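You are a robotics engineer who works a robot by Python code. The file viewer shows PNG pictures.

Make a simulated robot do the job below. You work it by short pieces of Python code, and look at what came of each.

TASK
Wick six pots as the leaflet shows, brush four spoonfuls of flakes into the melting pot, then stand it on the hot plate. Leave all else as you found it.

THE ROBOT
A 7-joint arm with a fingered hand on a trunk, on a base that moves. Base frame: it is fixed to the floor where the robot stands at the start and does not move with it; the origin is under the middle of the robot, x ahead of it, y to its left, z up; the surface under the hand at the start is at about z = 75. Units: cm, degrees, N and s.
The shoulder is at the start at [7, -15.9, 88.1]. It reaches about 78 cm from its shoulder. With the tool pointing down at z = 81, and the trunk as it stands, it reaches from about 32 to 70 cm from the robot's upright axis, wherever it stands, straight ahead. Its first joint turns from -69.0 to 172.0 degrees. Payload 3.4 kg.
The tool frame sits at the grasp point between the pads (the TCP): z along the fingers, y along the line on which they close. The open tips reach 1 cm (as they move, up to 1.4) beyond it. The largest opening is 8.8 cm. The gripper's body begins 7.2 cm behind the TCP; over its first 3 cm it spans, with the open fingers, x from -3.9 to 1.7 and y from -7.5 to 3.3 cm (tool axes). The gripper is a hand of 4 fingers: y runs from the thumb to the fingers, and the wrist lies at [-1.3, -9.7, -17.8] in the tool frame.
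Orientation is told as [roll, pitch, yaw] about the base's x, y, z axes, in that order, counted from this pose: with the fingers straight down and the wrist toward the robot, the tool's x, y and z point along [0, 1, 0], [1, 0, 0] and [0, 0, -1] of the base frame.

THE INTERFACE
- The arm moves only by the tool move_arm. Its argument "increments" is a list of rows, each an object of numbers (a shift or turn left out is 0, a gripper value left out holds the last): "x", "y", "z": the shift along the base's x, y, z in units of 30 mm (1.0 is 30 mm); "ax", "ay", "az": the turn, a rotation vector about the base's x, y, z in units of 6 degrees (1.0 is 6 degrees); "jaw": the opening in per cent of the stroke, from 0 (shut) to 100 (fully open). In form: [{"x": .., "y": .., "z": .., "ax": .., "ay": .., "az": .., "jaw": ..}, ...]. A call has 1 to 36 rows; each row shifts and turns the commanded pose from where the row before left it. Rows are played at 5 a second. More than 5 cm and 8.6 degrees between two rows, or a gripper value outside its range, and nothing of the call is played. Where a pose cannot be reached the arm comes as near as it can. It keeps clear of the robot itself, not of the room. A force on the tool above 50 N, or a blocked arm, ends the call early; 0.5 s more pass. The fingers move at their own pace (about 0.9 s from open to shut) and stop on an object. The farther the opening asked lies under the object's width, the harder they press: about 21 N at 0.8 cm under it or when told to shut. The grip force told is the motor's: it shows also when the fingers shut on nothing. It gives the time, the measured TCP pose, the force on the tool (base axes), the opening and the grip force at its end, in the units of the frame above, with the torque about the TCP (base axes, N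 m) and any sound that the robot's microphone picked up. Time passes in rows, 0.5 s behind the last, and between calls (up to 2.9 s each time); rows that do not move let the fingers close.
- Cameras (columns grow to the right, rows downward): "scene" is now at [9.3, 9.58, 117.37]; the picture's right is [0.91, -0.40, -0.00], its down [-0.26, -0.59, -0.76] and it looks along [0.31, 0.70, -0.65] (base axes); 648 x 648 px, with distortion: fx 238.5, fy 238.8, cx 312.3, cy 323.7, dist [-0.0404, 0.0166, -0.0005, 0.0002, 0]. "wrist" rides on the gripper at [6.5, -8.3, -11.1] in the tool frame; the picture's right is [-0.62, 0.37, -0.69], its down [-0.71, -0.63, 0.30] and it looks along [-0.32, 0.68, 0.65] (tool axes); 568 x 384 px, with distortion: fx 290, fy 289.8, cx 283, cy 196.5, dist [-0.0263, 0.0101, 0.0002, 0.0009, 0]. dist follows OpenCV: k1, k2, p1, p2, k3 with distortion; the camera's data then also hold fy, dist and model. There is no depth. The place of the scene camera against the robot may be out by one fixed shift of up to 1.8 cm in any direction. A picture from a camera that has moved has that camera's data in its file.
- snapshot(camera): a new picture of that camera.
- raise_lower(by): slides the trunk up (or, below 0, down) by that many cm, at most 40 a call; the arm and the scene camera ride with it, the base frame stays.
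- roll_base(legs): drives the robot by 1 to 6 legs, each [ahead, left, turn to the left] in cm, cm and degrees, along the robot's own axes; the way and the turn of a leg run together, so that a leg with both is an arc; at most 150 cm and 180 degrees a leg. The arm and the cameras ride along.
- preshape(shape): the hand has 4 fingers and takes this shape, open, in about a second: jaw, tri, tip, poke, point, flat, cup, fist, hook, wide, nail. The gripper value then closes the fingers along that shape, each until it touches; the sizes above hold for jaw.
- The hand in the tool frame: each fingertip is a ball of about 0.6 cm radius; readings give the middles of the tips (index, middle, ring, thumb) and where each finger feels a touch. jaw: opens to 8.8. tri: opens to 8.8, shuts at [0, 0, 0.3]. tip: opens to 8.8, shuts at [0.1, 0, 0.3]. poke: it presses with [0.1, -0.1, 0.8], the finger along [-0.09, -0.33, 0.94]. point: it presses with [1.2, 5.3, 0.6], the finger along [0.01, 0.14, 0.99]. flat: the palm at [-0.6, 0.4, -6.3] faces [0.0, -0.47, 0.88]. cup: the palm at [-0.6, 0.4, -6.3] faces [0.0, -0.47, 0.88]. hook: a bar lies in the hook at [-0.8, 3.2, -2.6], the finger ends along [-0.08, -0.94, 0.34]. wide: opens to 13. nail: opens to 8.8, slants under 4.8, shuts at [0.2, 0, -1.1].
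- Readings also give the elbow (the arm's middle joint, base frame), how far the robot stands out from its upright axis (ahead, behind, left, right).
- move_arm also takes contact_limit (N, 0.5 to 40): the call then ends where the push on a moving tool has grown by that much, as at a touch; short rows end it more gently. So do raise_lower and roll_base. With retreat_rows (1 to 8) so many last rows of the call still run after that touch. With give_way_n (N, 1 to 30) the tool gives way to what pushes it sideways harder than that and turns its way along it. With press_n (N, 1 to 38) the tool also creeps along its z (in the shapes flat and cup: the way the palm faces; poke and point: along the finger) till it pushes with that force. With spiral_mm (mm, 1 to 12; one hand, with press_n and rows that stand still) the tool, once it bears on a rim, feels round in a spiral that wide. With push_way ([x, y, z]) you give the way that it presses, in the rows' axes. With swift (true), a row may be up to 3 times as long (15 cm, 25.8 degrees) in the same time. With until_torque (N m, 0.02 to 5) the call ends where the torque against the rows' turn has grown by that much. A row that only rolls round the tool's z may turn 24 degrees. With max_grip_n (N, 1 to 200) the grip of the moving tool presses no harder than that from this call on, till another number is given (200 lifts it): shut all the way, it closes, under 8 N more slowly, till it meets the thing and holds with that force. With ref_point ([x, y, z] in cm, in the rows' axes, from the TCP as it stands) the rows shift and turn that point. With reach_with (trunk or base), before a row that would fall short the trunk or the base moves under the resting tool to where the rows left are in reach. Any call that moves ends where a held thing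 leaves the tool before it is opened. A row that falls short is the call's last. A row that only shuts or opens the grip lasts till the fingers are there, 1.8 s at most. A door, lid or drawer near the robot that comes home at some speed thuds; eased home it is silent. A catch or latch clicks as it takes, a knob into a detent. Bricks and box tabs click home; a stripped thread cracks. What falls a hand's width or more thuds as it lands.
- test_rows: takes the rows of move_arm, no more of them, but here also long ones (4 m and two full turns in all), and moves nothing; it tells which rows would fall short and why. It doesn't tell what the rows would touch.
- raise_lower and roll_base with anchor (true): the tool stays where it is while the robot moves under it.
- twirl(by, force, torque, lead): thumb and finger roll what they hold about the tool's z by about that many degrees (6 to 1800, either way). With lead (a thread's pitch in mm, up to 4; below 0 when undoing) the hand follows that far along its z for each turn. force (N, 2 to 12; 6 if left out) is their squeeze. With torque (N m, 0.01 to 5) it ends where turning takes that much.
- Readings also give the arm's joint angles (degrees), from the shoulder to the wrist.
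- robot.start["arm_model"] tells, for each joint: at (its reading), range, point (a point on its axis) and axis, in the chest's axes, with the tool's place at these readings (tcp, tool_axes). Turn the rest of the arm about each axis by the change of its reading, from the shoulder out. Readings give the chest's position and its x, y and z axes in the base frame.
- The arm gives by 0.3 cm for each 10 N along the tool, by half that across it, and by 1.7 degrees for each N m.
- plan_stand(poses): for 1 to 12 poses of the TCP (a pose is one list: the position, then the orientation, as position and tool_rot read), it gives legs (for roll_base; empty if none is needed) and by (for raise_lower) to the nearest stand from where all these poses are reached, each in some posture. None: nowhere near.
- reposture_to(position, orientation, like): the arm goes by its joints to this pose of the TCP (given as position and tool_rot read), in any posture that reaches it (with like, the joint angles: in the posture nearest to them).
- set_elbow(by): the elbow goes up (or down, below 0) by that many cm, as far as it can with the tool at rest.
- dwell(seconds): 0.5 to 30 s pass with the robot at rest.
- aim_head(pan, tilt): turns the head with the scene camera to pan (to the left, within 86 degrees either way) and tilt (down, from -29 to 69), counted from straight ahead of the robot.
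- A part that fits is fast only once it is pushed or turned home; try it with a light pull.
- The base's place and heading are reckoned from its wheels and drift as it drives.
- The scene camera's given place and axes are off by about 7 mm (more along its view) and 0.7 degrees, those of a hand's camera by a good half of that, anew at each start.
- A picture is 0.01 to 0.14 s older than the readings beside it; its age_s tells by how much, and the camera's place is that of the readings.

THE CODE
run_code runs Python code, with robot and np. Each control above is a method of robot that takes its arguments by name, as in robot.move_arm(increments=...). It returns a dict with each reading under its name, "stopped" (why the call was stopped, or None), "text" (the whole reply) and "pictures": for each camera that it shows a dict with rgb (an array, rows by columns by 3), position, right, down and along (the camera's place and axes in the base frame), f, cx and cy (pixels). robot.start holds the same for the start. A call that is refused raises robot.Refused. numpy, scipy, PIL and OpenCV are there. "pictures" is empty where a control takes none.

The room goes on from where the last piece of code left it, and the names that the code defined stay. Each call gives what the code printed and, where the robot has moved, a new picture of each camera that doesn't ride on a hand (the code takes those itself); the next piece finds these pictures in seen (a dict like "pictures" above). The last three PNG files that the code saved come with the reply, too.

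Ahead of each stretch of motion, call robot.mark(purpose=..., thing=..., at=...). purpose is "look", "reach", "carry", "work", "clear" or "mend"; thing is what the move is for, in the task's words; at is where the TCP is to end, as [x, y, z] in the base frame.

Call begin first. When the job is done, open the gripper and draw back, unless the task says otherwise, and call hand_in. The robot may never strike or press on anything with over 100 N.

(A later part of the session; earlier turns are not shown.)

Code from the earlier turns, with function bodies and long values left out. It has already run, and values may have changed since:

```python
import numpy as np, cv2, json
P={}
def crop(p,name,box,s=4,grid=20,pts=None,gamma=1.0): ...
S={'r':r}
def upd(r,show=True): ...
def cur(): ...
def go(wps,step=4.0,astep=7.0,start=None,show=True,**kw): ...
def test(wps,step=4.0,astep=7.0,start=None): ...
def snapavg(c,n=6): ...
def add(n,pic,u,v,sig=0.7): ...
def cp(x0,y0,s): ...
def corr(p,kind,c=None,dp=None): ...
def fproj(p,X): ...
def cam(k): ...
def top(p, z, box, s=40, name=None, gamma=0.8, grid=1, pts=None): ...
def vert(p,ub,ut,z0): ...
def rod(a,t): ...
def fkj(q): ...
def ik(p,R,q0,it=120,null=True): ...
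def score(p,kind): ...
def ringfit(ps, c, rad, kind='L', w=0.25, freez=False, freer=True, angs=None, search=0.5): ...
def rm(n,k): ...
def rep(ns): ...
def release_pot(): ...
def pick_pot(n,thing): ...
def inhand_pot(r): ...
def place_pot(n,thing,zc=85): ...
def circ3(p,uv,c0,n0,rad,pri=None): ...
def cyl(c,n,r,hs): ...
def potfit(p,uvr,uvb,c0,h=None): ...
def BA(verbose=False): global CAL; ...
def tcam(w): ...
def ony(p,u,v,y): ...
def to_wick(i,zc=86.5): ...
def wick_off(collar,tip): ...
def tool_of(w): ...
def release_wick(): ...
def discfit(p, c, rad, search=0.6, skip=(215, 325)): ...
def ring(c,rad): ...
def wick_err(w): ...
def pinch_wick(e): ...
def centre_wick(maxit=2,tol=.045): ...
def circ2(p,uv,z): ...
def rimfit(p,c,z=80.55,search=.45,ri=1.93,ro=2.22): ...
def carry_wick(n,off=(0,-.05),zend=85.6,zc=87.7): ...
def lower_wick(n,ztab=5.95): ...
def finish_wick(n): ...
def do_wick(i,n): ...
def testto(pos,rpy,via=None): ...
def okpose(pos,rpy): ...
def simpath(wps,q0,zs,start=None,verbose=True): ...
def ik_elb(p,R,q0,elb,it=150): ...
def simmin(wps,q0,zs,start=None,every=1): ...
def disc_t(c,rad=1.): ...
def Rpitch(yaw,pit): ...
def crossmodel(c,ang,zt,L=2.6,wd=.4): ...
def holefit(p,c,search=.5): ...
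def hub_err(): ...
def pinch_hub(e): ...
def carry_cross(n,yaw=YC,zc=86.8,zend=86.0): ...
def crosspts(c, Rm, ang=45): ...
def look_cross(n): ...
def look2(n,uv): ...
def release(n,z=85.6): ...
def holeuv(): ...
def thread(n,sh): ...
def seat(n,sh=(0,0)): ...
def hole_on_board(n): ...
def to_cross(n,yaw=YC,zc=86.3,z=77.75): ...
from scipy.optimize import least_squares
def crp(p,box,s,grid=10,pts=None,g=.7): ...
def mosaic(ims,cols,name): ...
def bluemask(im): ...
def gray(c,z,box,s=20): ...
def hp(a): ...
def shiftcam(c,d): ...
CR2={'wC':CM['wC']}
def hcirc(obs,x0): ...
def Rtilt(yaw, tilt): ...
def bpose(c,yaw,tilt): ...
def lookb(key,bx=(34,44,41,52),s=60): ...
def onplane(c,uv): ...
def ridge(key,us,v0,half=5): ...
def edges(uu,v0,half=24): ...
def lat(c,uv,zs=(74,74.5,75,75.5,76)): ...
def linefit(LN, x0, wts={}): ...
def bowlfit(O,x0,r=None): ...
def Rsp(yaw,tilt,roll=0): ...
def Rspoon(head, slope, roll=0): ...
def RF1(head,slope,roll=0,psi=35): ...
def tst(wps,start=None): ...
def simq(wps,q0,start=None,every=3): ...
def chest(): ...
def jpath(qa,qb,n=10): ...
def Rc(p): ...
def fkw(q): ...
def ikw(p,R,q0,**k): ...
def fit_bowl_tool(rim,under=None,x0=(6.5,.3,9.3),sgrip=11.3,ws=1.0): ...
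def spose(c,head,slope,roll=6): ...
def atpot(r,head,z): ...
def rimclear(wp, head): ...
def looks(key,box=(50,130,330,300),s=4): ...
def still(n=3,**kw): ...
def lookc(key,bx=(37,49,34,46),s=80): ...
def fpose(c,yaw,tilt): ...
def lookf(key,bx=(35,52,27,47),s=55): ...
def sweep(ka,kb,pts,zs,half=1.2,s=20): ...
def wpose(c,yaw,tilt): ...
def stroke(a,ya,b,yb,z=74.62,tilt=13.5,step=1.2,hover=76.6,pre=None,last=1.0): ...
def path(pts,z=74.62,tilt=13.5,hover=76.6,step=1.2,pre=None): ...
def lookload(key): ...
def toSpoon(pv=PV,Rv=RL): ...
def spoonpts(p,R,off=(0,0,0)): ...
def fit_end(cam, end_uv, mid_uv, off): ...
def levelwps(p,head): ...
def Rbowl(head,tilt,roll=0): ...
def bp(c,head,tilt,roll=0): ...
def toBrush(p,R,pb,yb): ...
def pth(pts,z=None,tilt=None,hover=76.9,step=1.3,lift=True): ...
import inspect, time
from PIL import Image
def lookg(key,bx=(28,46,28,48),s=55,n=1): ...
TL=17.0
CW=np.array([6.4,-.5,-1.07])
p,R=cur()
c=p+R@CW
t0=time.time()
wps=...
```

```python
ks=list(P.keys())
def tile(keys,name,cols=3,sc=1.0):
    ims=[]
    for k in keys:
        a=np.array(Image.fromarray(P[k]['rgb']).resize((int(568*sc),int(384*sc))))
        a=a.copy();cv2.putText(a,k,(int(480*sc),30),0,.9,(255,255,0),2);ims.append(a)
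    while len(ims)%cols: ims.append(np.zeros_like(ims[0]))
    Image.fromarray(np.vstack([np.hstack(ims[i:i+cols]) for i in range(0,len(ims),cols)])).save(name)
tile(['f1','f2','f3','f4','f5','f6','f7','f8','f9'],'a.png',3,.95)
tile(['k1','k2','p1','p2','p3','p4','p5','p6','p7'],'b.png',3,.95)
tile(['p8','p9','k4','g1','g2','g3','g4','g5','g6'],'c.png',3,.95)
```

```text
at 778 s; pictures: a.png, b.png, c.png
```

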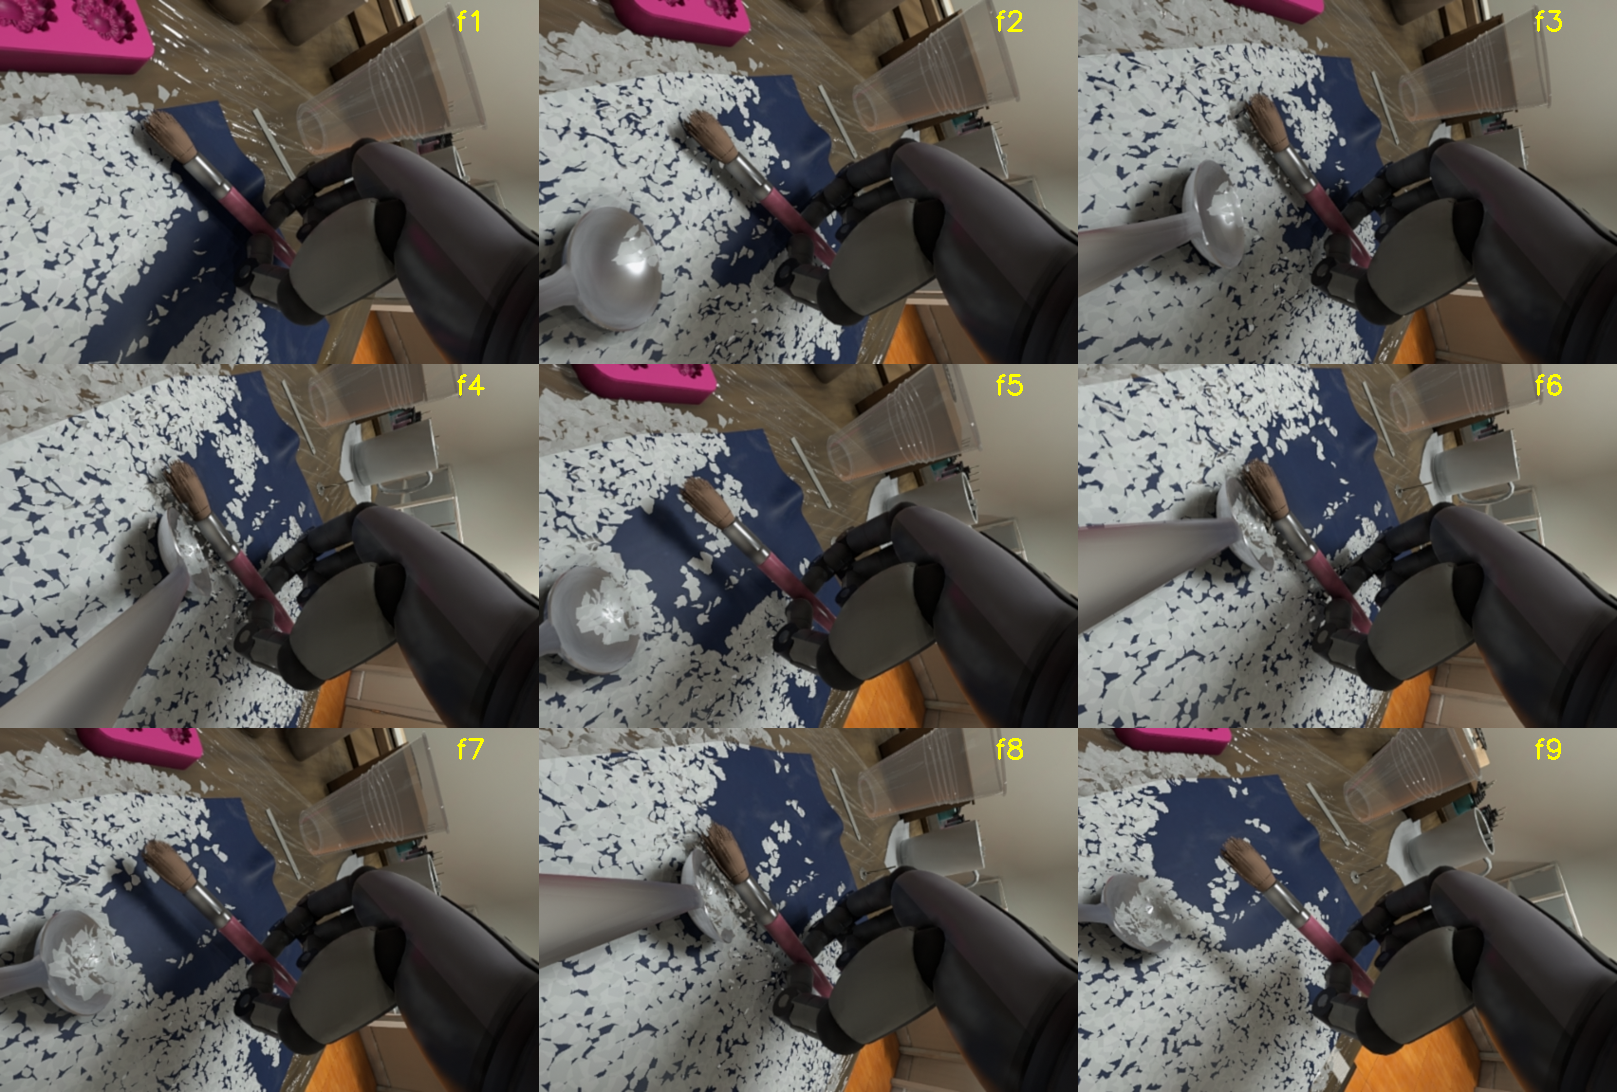

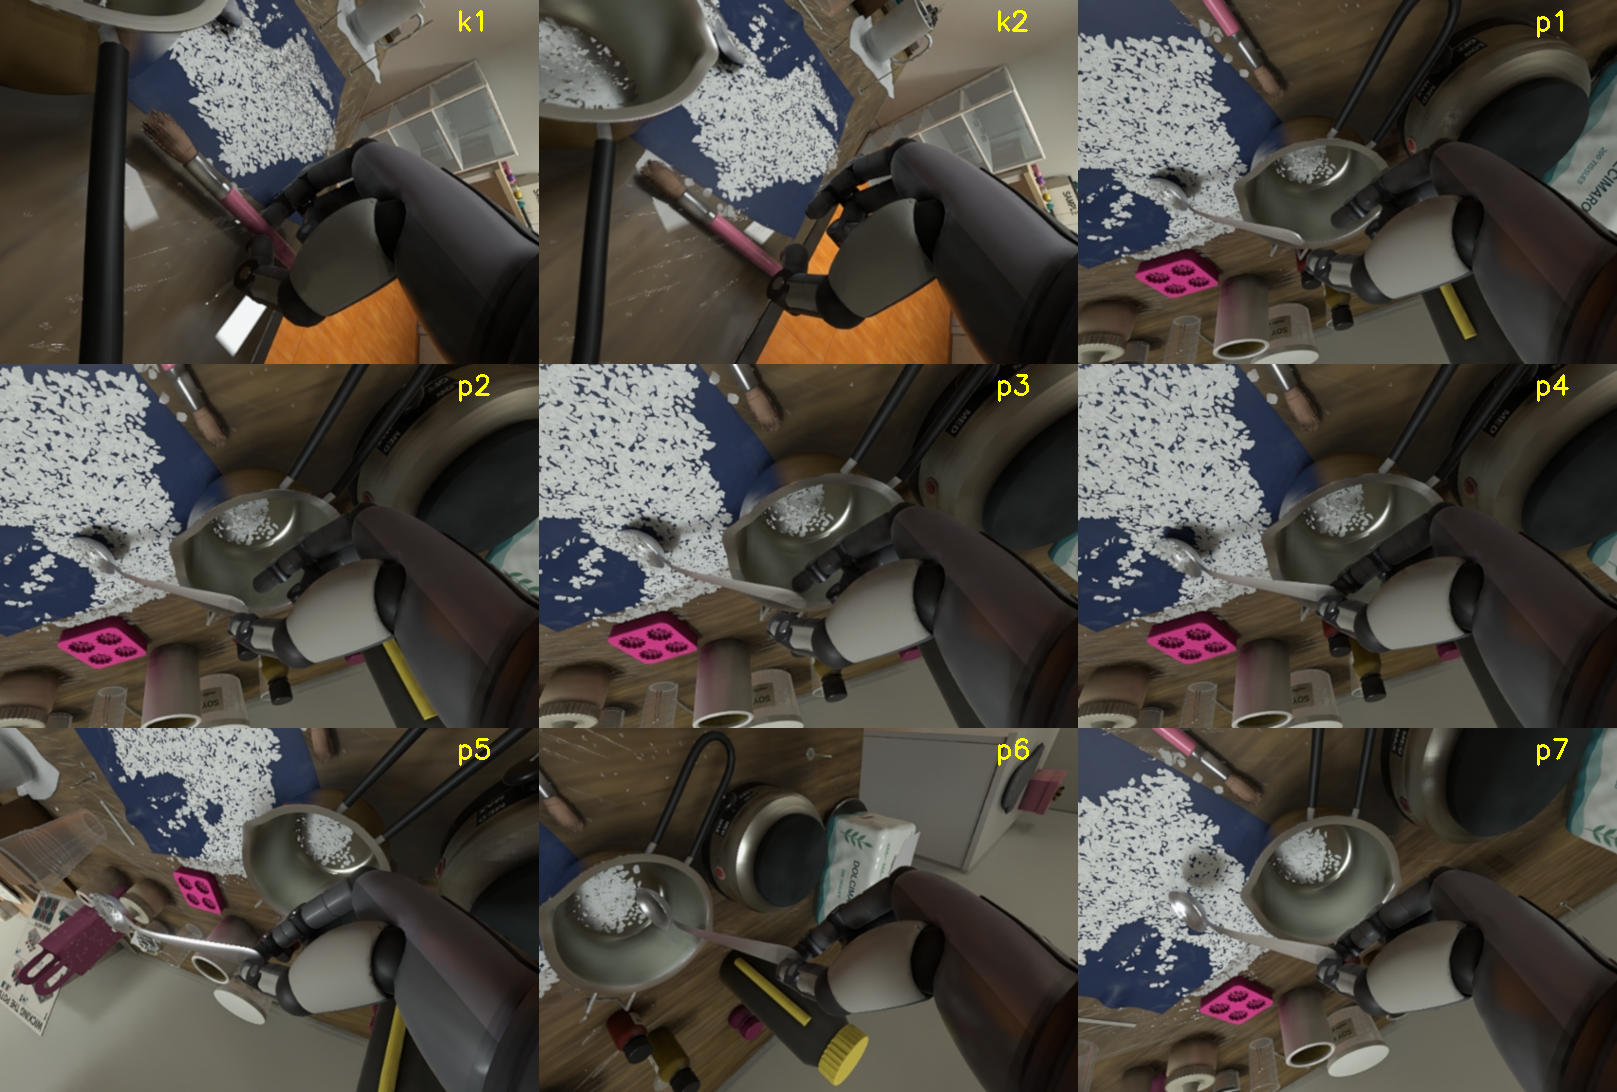

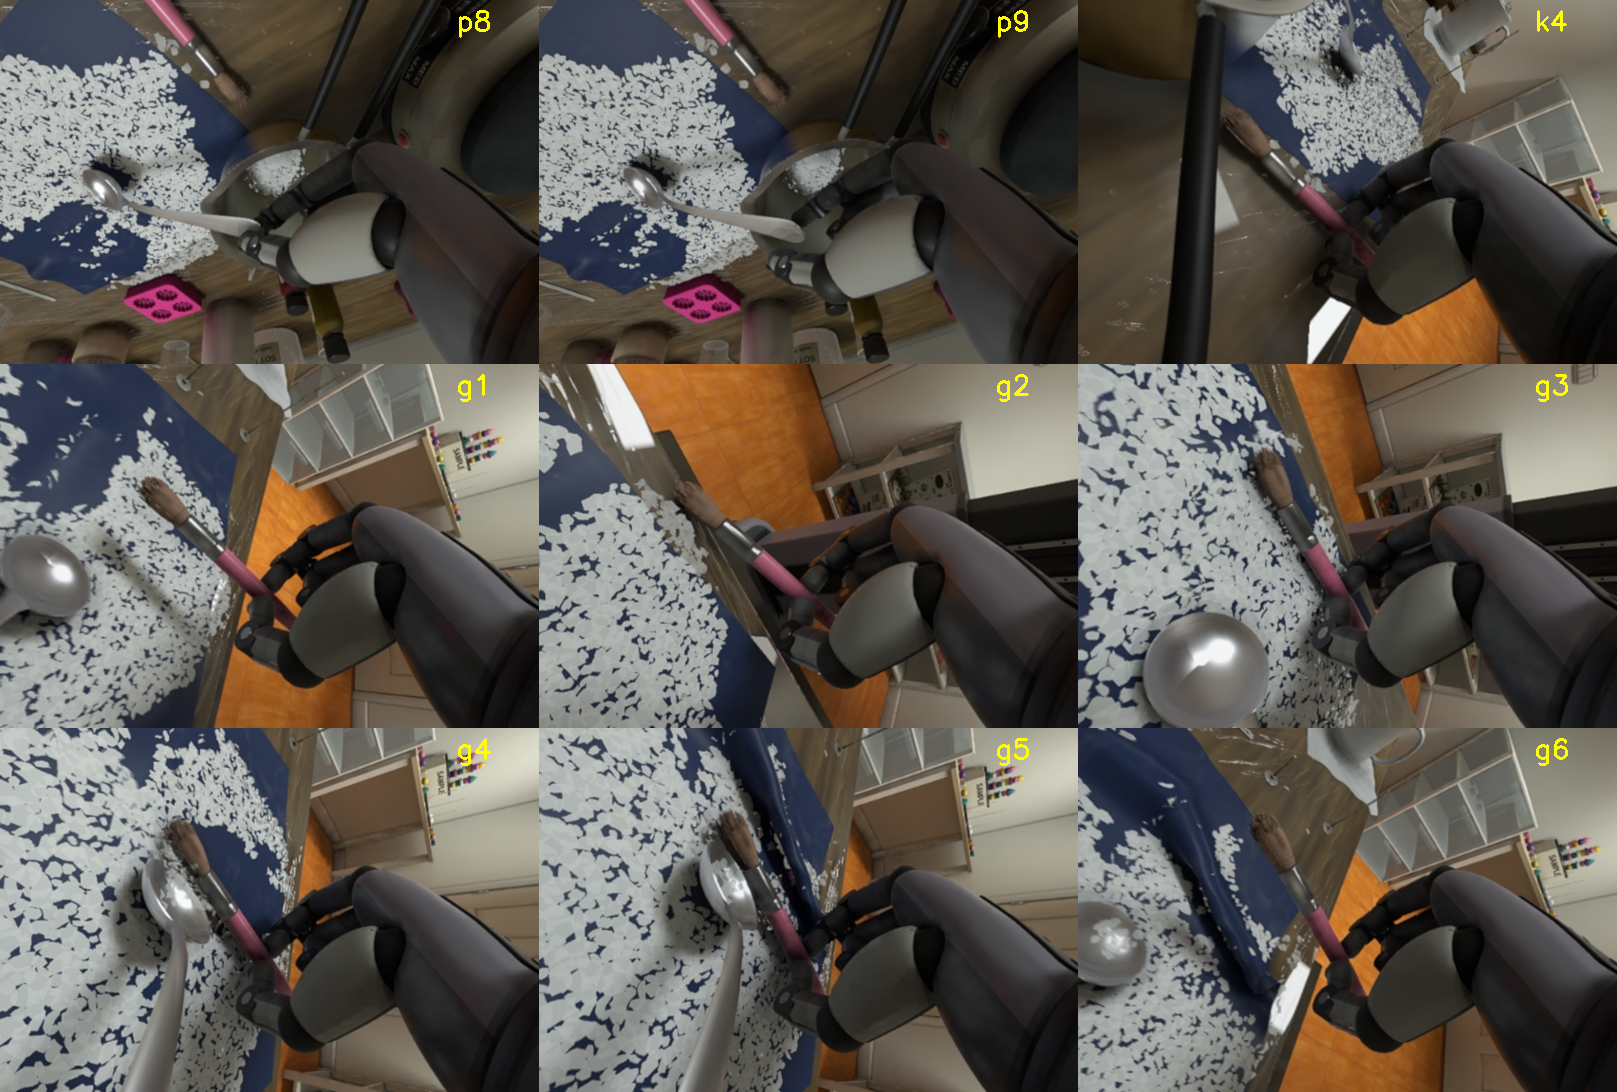

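```python
def cz(k,box,s=4,g=1.0):
    a=P[k]['rgb'][box[1]:box[3],box[0]:box[2]].astype(float)/255
    a=(a**g*255).astype(np.uint8)
    return np.array(Image.fromarray(a).resize((a.shape[1]*s,a.shape[0]*s),Image.LANCZOS))
A=[cz('p4',(215,100,335,220)),cz('p5',(245,55,365,175)),cz('p6',(20,120,140,240)),cz('p7',(180,75,300,195)),cz('k2',(0,0,120,120)),cz('f9',(5,135,125,255)),cz('f7',(20,185,140,305)),cz('p5',(60,135,180,255)),cz('n5',(0,235,120,355))]
Image.fromarray(np.vstack([np.hstack(A[i:i+3]) for i in (0,3,6)])).save('a.png')
```

```text
at 778 s; pictures: a.png
```

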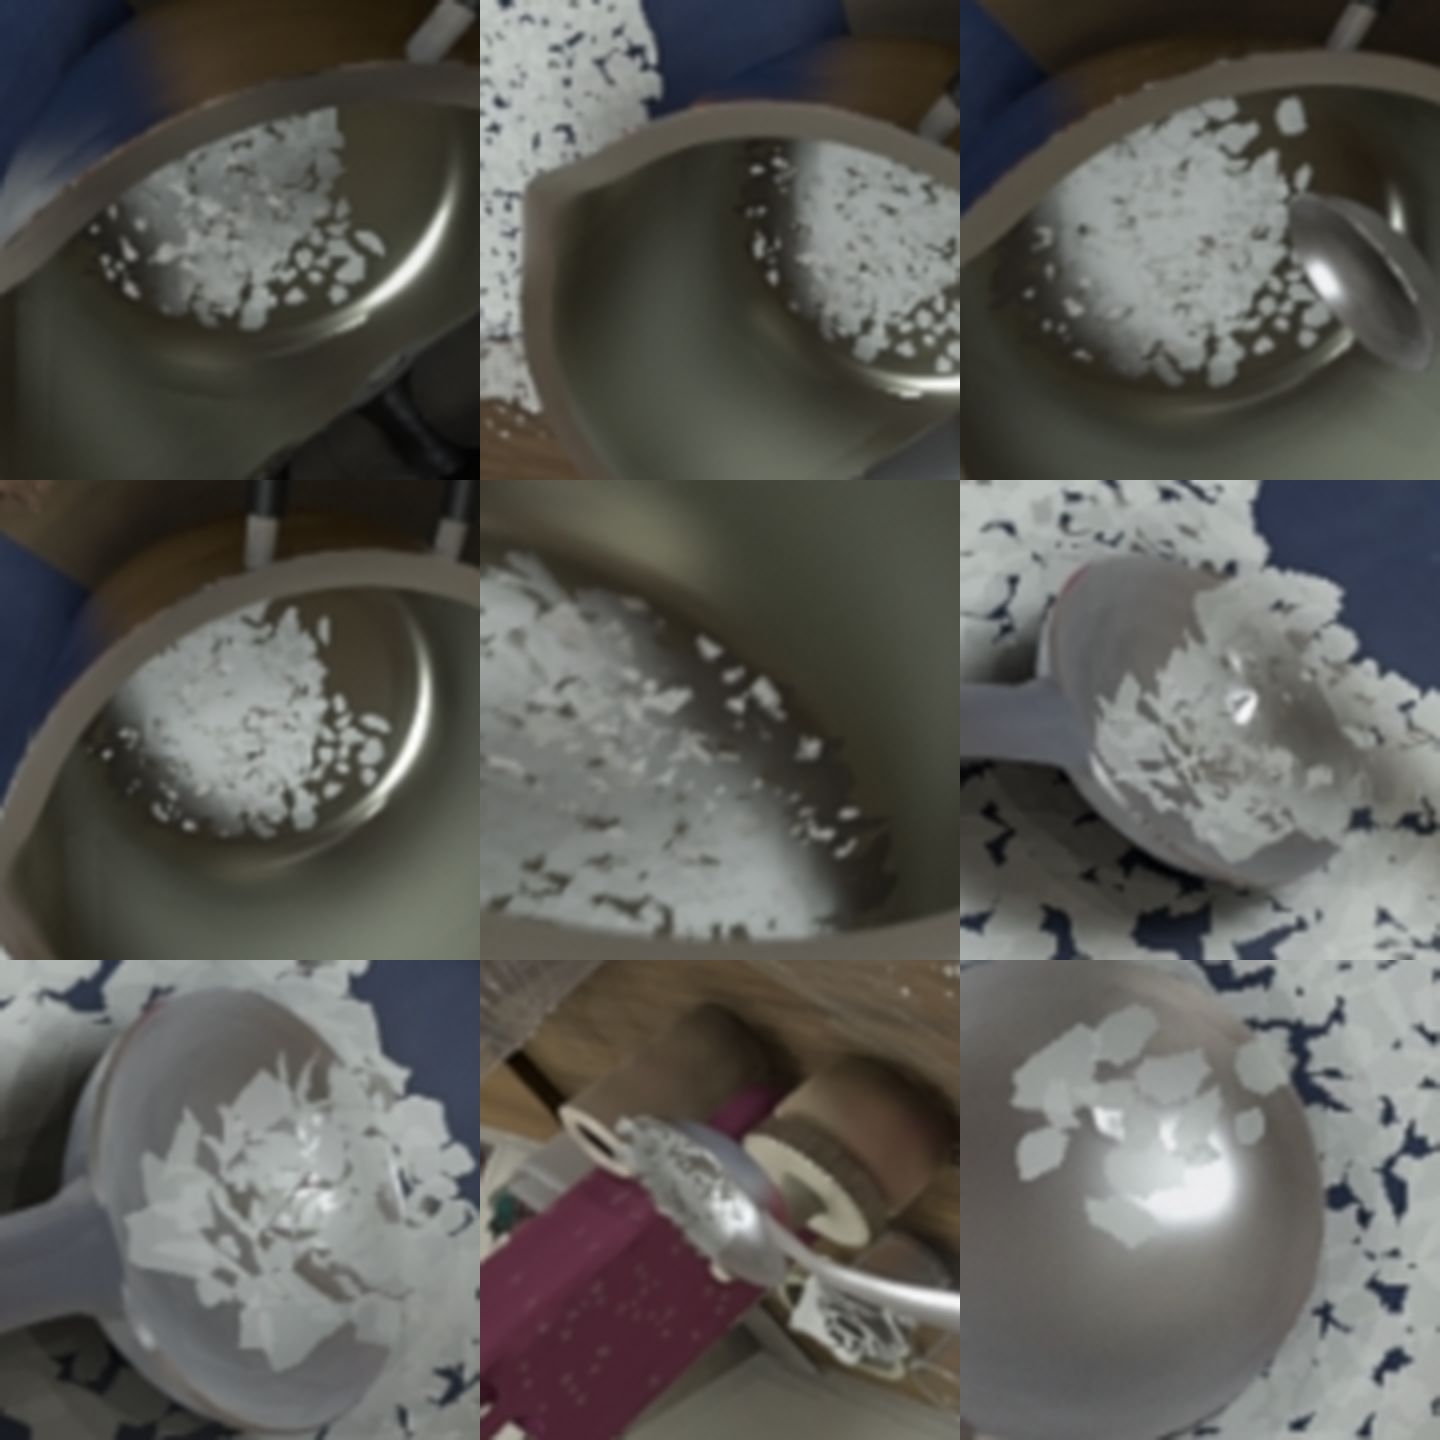

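```python
out=[]
for k in ks:
    p_=P[k]
    if not isinstance(p_,dict) or 'position' not in p_ or 'rgb' not in p_: continue
    try:
        d=np.array([44.6,53.4,75.4])-np.array(p_['position']);dist=np.linalg.norm(d)
        if d@np.array(p_['along'])/dist<.45: continue
        uv=fproj(p_,np.array([[44.6,53.4,75.4]]))[0];H,W=p_['rgb'].shape[:2]
        if 10<uv[0]<W-10 and 10<uv[1]<H-10: out.append((k,round(dist),round(np.degrees(np.arcsin(-d[2]/dist)))))
    except Exception as e: pass
print(out)
ims=[]
sel=[o[0] for o in out if o[2]>38][:20]
for k in sel:
    a=top(P[k],75.4,(28,54,28,62),11,None,.9,grid=0).copy();cv2.putText(a,k,(5,20),0,.7,(255,255,0),2);ims.append(a)
while len(ims)%4: ims.append(np.zeros_like(ims[0]))
Image.fromarray(np.vstack([np.hstack(ims[i:i+4]) for i in range(0,len(ims),4)])).save('a.png')
```

```text
[('s0', 70, 37), ('s1', 74, 34), ('w1', 25, 59), ('s2', 74, 34), ('w2', 21, 52), ('s3', 94, 50), ('w3', 21, 52), ('s4', 95, 50), ('s5', 95, 50), ('s6', 73, 33), ('sA', 95, 50), ('sB', 81, 63), ('sC', 81, 63), ('wC', 37, 63), ('sG', 81, 63), ('sJ', 81, 63), ('sK', 81, 63), ('wL', 29, 29), ('wM', 28, 25), ('wN', 28, 25), ('sN', 81, 63), ('wO', 28, 25), ('wP', 30, 30), ('sP', 81, 63), ('wQ', 28, 28), ('wR', 33, 16), ('sR', 81, 63), ('wS', 33, 12), ('wT', 33, 12), ('wU', 33, 12), ('sU', 81, 63), ('wV', 33, 13), ('sV', 81, 63), ('sW', 85, 57), ('wX', 36, 4), ('sX', 85, 57), ('wY', 34, 6), ('sY', 85, 57), ('wZ', 34, 6), ('s1b', 85, 57), ('b2_0s', 85, 57), ('p1', 23, 52), ('p2', 21, 52), ('p3', 20, 53), ('p4', 20, 53), ('p5', 24, 54), ('p6', 27, 62), ('s2b', 85, 58), ('p7', 24, 58), ('p8', 21, 53), ('p9', 21, 53), ('k3', 17, 50), ('n1s', 85, 58), ('n2s', 85, 57)]
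at 778 s; pictures: a.png
```

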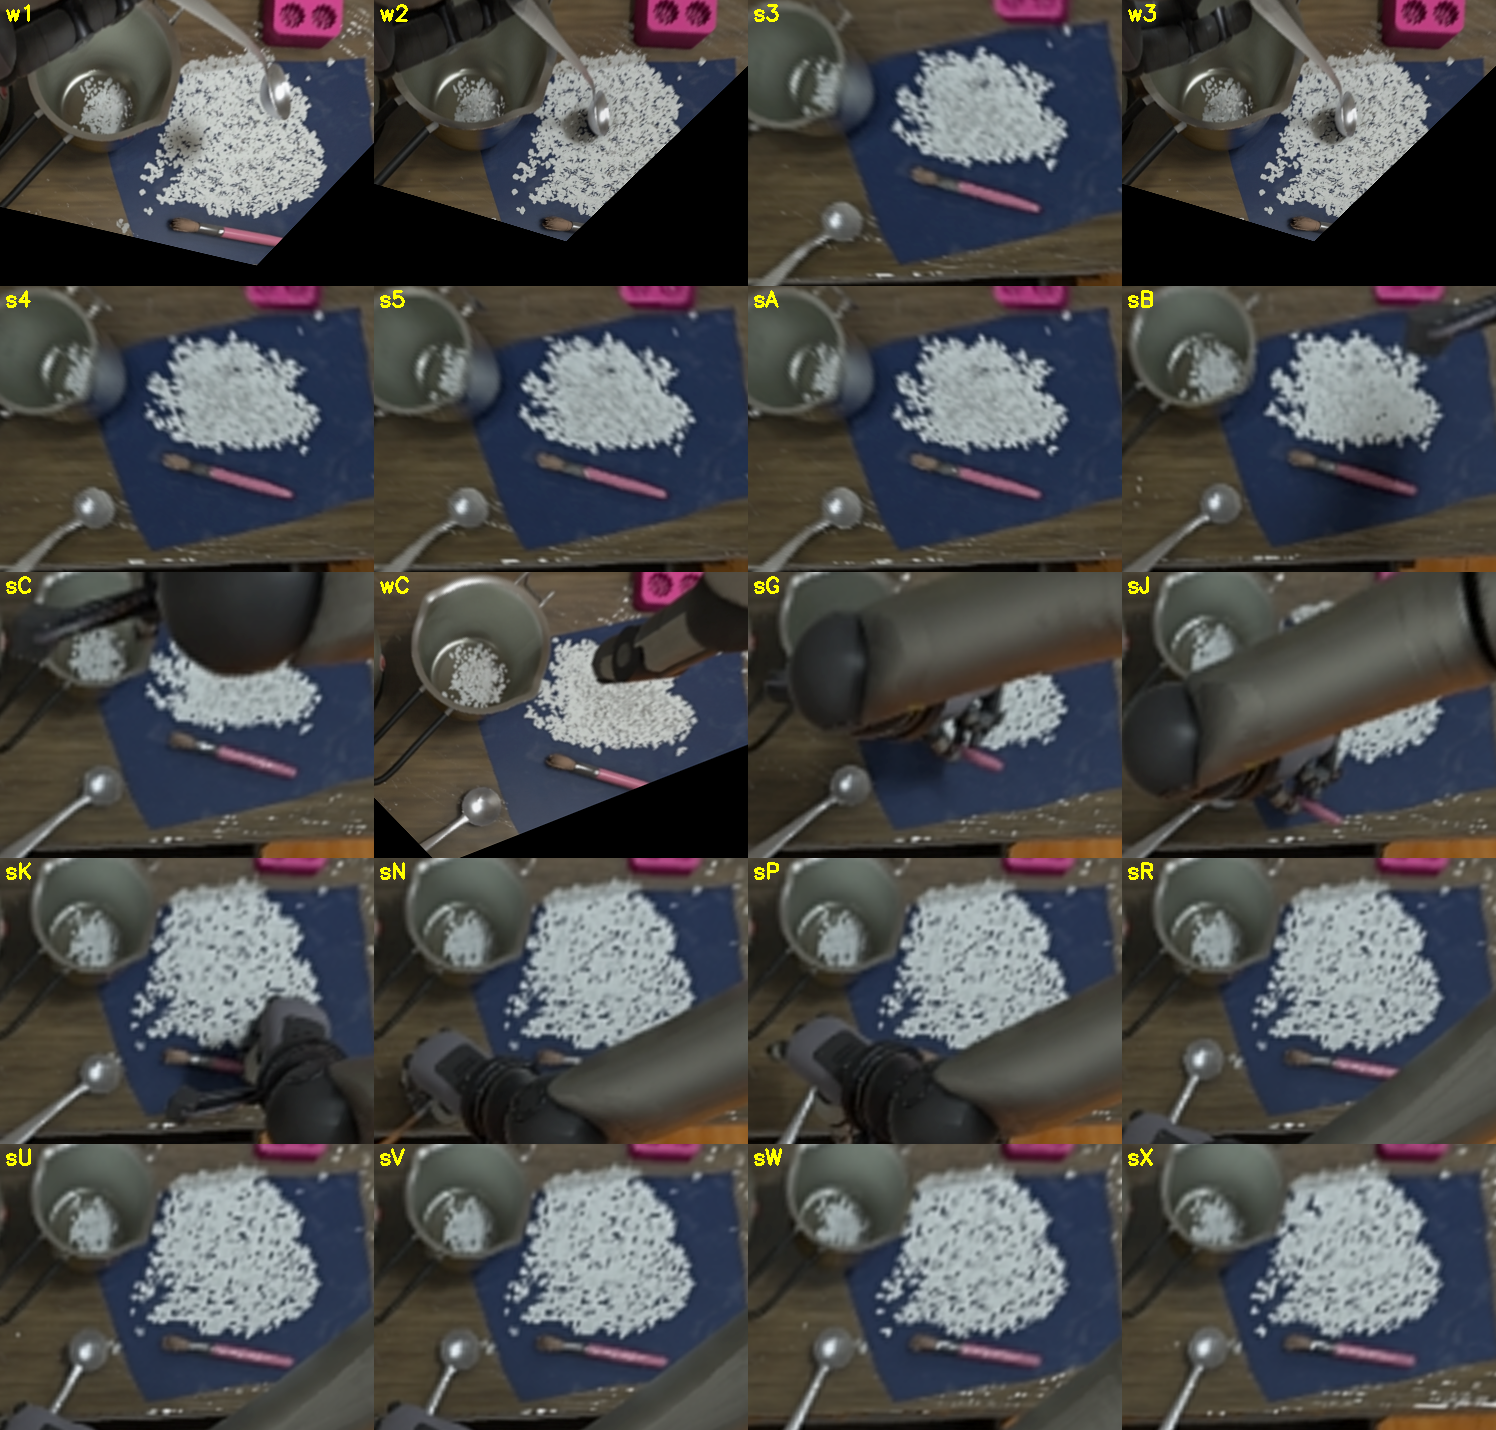

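```python
crop(P['f2'],'a.png',(10,205,150,360),7,10,None,1.2)
crop(P['g1'],'b.png',(0,160,120,285),8,10,None,1.2)
crop(P['n9'],'c.png',(140,125,240,245),9,10,None,1.2);
```

```text
at 778 s; pictures: a.png, b.png, c.png
```

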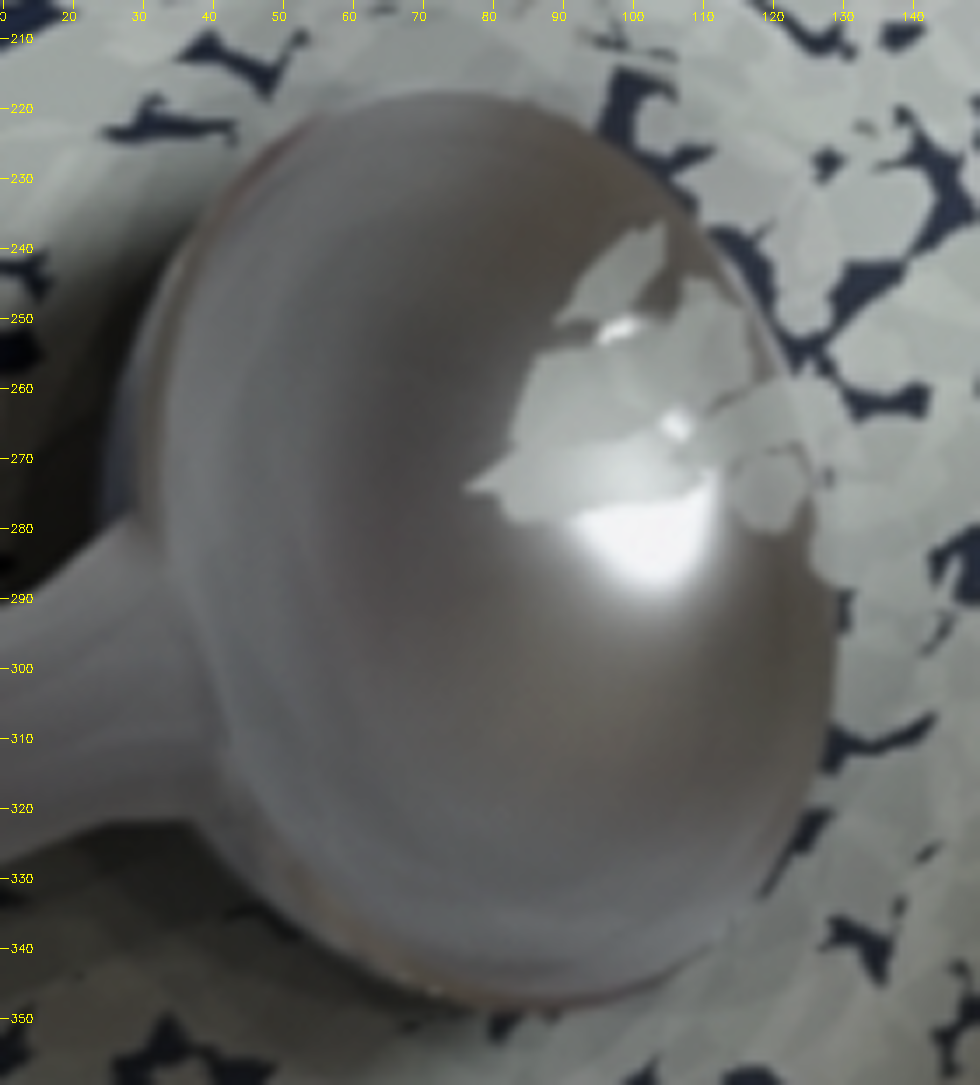

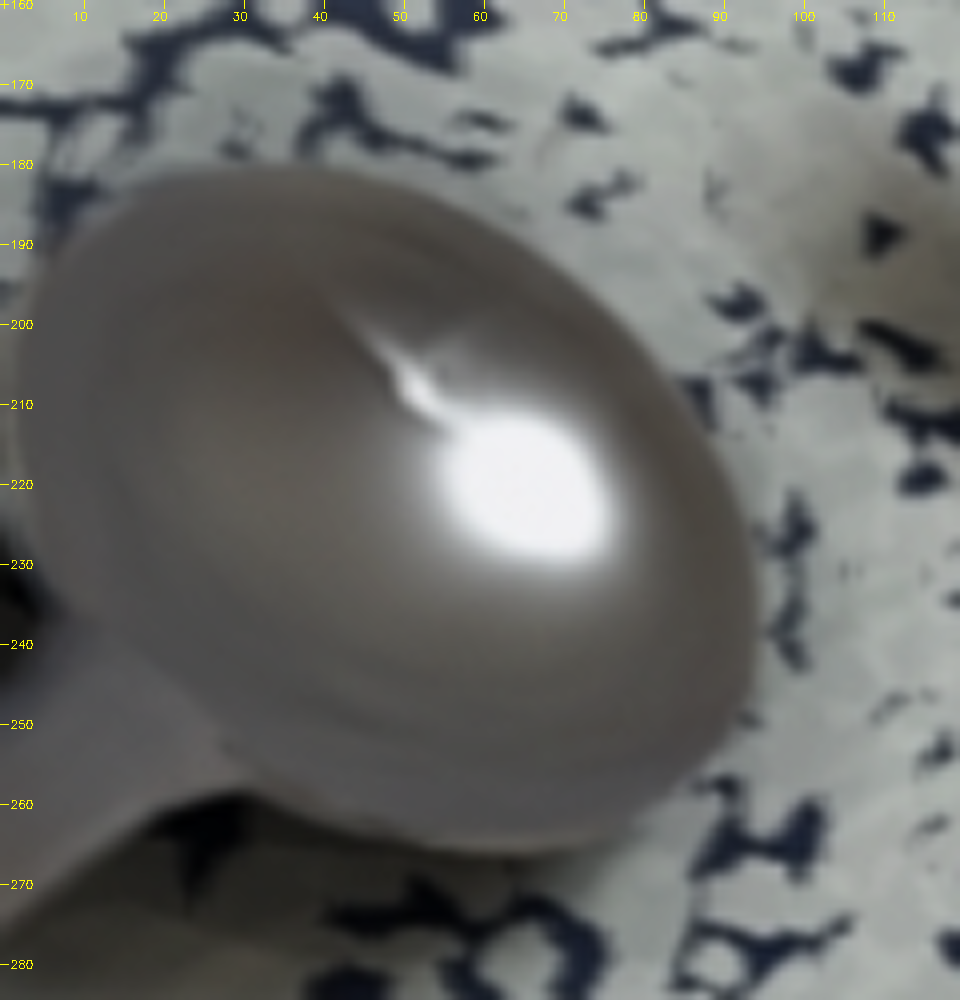

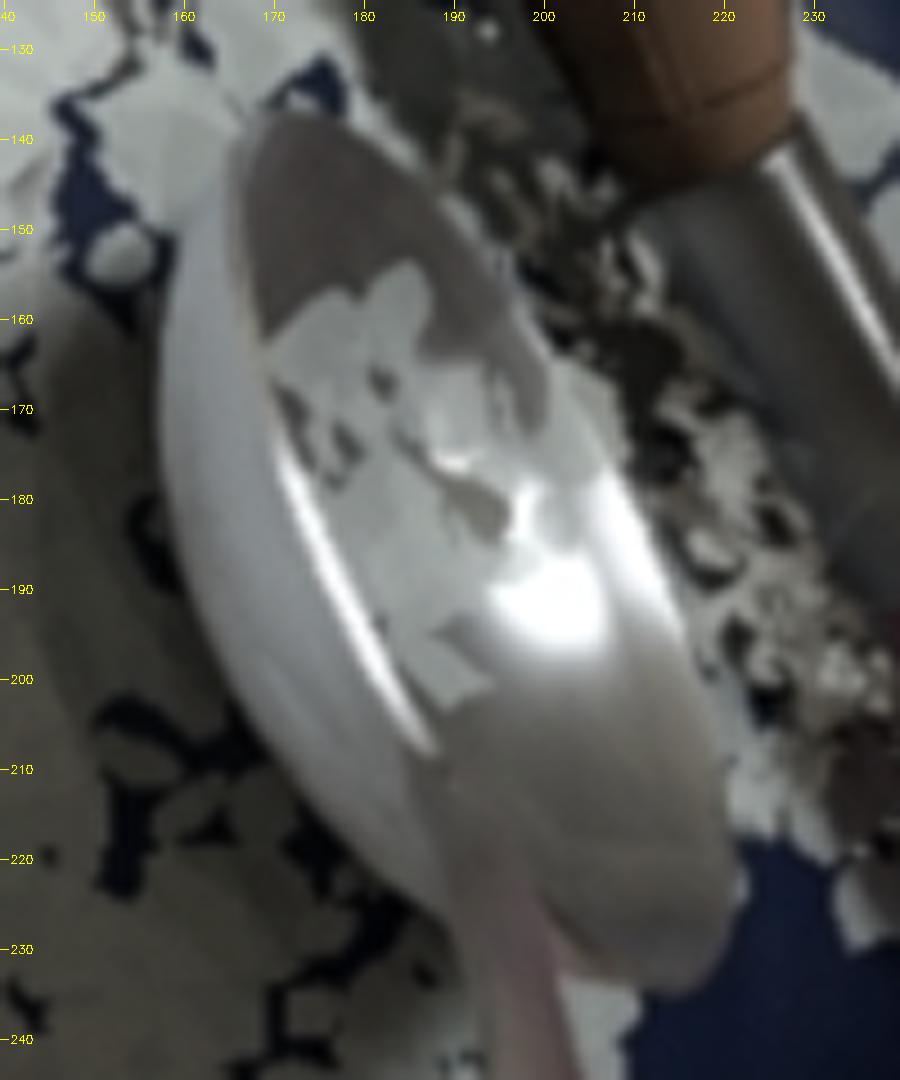

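```python
def fit_rim_world(cam,rim,c0,head0,tilt0=38,rad=1.77):
    t=np.linspace(0,2*np.pi,360)
    def circ(x):
        c=x[:3];h,tl=np.radians(x[3:5]);n=np.array([np.cos(h)*np.sin(tl),np.sin(h)*np.sin(tl),np.cos(tl)])
        e1=np.cross(n,[0,0,1]);e1/=np.linalg.norm(e1);e2=np.cross(n,e1)
        return c+rad*(np.outer(np.cos(t),e1)+np.outer(np.sin(t),e2))
    def res(x):
        C=fproj(cam,circ(x)).astype(np.float32)
        return [cv2.pointPolygonTest(C.reshape(-1,1,2),(float(a),float(b)),True) for a,b in rim]
    f=least_squares(res,[*c0,head0,tilt0],diff_step=2e-4,x_scale=[1,1,1,20,20]);C=circ(f.x);lip=C[np.argmin(C[:,2])]
    print('c',f.x[:3].round(2),'head,tilt',f.x[3:].round(1),'lip',lip.round(2),'rms',np.std(f.fun).round(2));return f.x,lip
r_f2=[(73,217.5),(55,221),(42,233),(33,248),(29.5,266),(52,334),(65,345),(86,349.5),(107,343),(120,329),(128.5,305),(128,290),(121,257),(110,238),(95,223)]
r_g1=[(35,180),(18,182),(5,193),(1.5,208),(5,226),(40,262),(60,266),(78,264),(91,252),(94.5,236),(88,214),(75,196),(55,183.5)]
r_n9=[(171,137),(165.5,142),(165.5,154),(169,169),(176,189),(186,208),(203,229),(214,235),(220,230),(222,220),(218,200),(209,178),(199,160),(188,145),(179,138.5)]
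for k,r_,c0,h in (('f2',r_f2,(43,41.5,76.3),-96),('g1',r_g1,(39,41.8,76.3),-114),('n9',r_n9,(39,41.6,76.3),-114)):
    fit_rim_world(corr(P[k],'w'),r_,c0,h)
```

```text
c [42.78 41.89 76.18] head,tilt [-97.3  38.4] lip [42.61 40.52 75.08] rms 0.47
c [38.78 41.77 76.18] head,tilt [-118.7   33.8] lip [38.08 40.47 75.2 ] rms 0.44
c [38.92 41.91 76.43] head,tilt [-117.2   32.4] lip [38.25 40.58 75.48] rms 0.33
at 778 s; pictures: none, as the robot has not moved
```

```python
t0=time.time()
robot.mark(purpose='carry',thing='brush (lay it down beside the mat)',at=[31.3,53.7,74.85])
p,R=cur()
wps=[dict(p=p+[-.3,-.2,1.3],R=Rtilt(-113,13),step=.7),dict(p=[30.2,43,77.9],R=Rtilt(-104,2),step=1.5),dict(p=[30.0,50.5,77.7],R=Rtilt(-93,0),step=2.6),dict(p=[31.0,53.6,76.6],R=Rtilt(-90,0),step=1.8)]
go(wps)
w=snapavg('wrist',1);P['q1']=w;CR2['q1']=corr(w,'w')
crop(w,'a.png',(0,0,420,384),3.0,20,fproj(tcam(w),np.array([[7.35,-.35,-1.05],[5.5,-.3,-1.08],[3.3,-.25,-1.1]])),.8)
top(CR2['q1'],75.3,(26,44,40,60),50,'b.png',.7);print(time.time()-t0)
```

```text
stopped: None | t=780.4 position=[31.15, 53.43, 76.52] tool_rot=[0.2, 0.2, -90.3] wrist_force=[-1.0, 0.1, 0.4] torque=[-0.05, 0.01, 0.03] gripper_width=0.39 finger_force=7.5
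    touch: [[0.25, 0.31, -0.79], -, -, [0.23, -0.52, -0.85]]
    joint angles: [77.1, 32.4, 60.5, 92.3, 61.1, 89.5, -18.6]
    elbow: [17.96, 42.75, 111.71]
    joints allow a turn about the tool's z of: [210.0, -300.0]
64.75897455215454
at 781 s; pictures: scene, a.png, b.png
```

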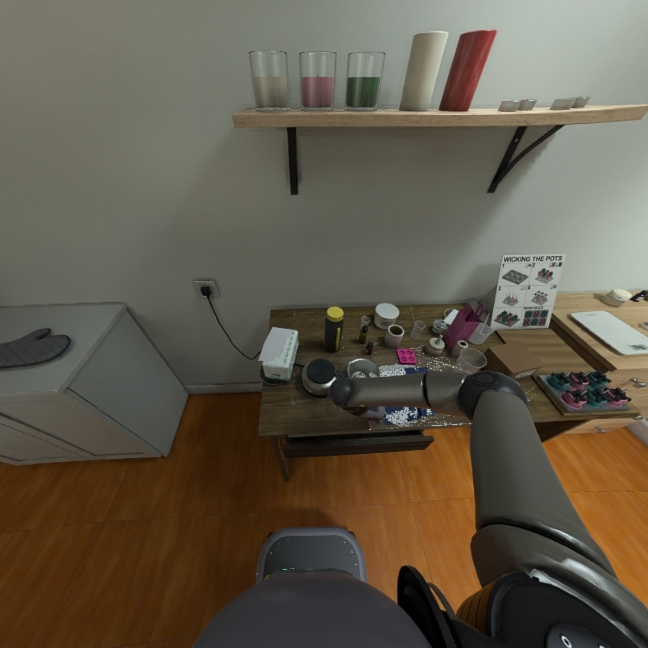

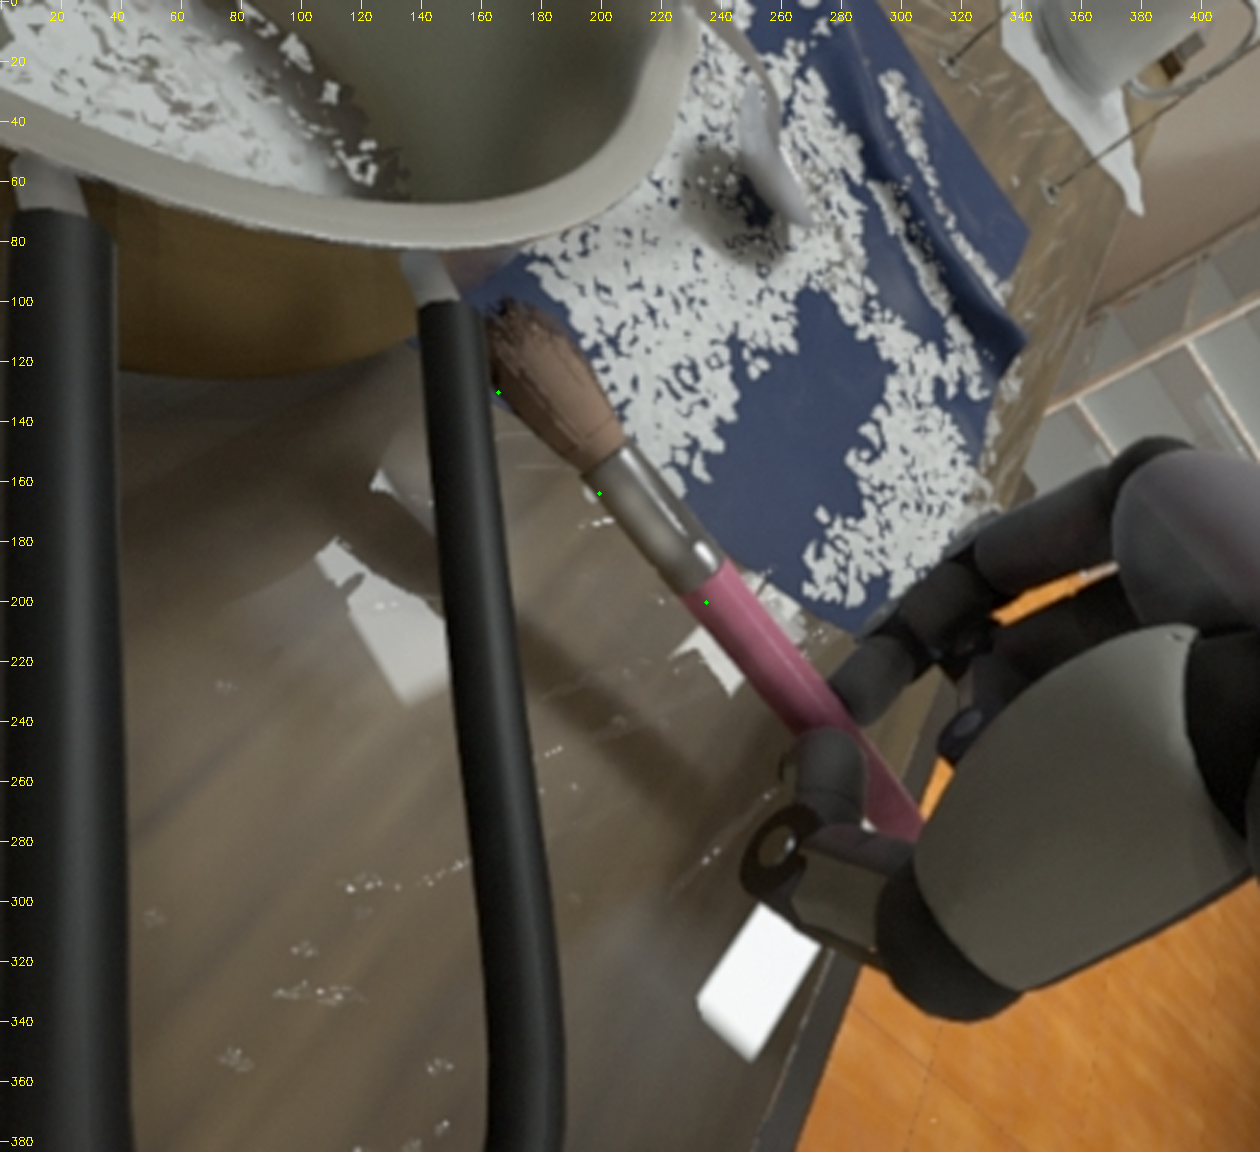

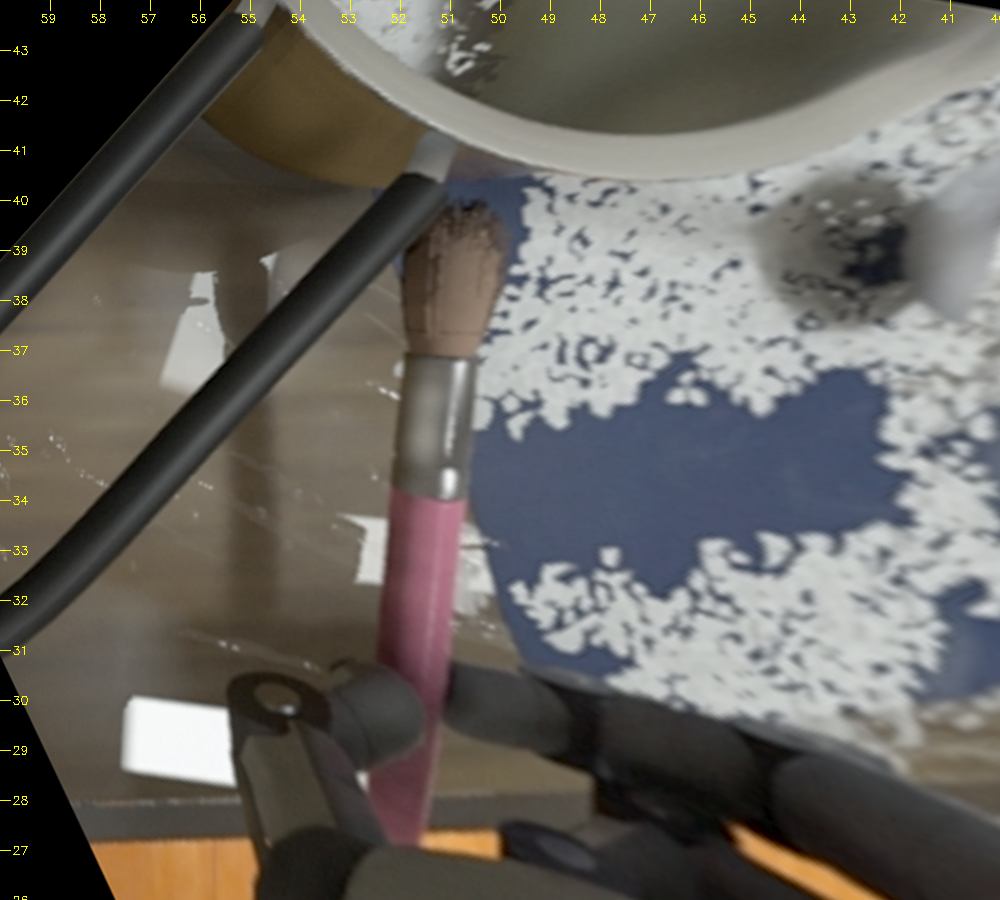

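```python
t0=time.time()
R9=Rtilt(-90,0)
go([dict(p=[31.1,53.6,75.3],R=R9,step=.7),dict(p=[31.1,53.6,74.8],R=R9,step=.3),dict(p=[31.1,53.6,74.8],R=R9,jaw=22)],show=False)
print(S['r']['position'],S['r']['wrist_force'])
robot.mark(purpose='mend',thing='mat under the flakes (pull the ridge flat)',at=[33.9,29.9,74.6])
R9=Rtilt(-92,0)
go([dict(p=[31.1,53.5,76.6],R=R9,step=1.0),dict(p=[31.5,50,79],R=R9,step=2.6),dict(p=[33.3,34.5,78.6],R=R9,jaw=8,step=4),dict(p=[33.6,31.5,76.2],R=R9,step=2),dict(p=[33.6,31.5,74.85],R=R9,step=.7)],show=False)
print(S['r']['position'],S['r']['wrist_force'])
rows=[dict(x=0)]*2+[dict(x=.3/3/4,y=-1.6/3/4)]*4
r=upd(robot.move_arm(increments=rows,press_n=2),True)
P['q2']=snapavg('wrist',1);CR2['q2']=corr(P['q2'],'w')
crop(P['q2'],'a.png',(0,0,568,384),2,50,None,.8)
P['q2s']=snapavg('scene',2);CR2['q2s']=corr(P['q2s'],'s')
top(CR2['q2s'],75.15,(26,54,20,58),28,'b.png',.7);print(time.time()-t0)
```

```text
[31.08, 53.68, 74.89] [-0.7, 0.3, 0.2]
[33.35, 31.58, 74.94] [1.0, 0.8, -0.6]
stopped: None | t=790.9 position=[33.74, 30.03, 74.56] tool_rot=[0.0, -0.1, -92.2] wrist_force=[1.0, 0.2, 1.8] torque=[-0.01, -0.02, 0.01] gripper_width=0.71 finger_force=0.1
    joint angles: [77.2, 51.5, 55.2, 72.8, 58.5, 66.3, -45.3]
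    elbow: [12.2, 35.18, 113.1]
    joints allow a turn about the tool's z of: [50.0, -150.0]
200.1449830532074
at 792 s; pictures: scene, a.png, b.png
```

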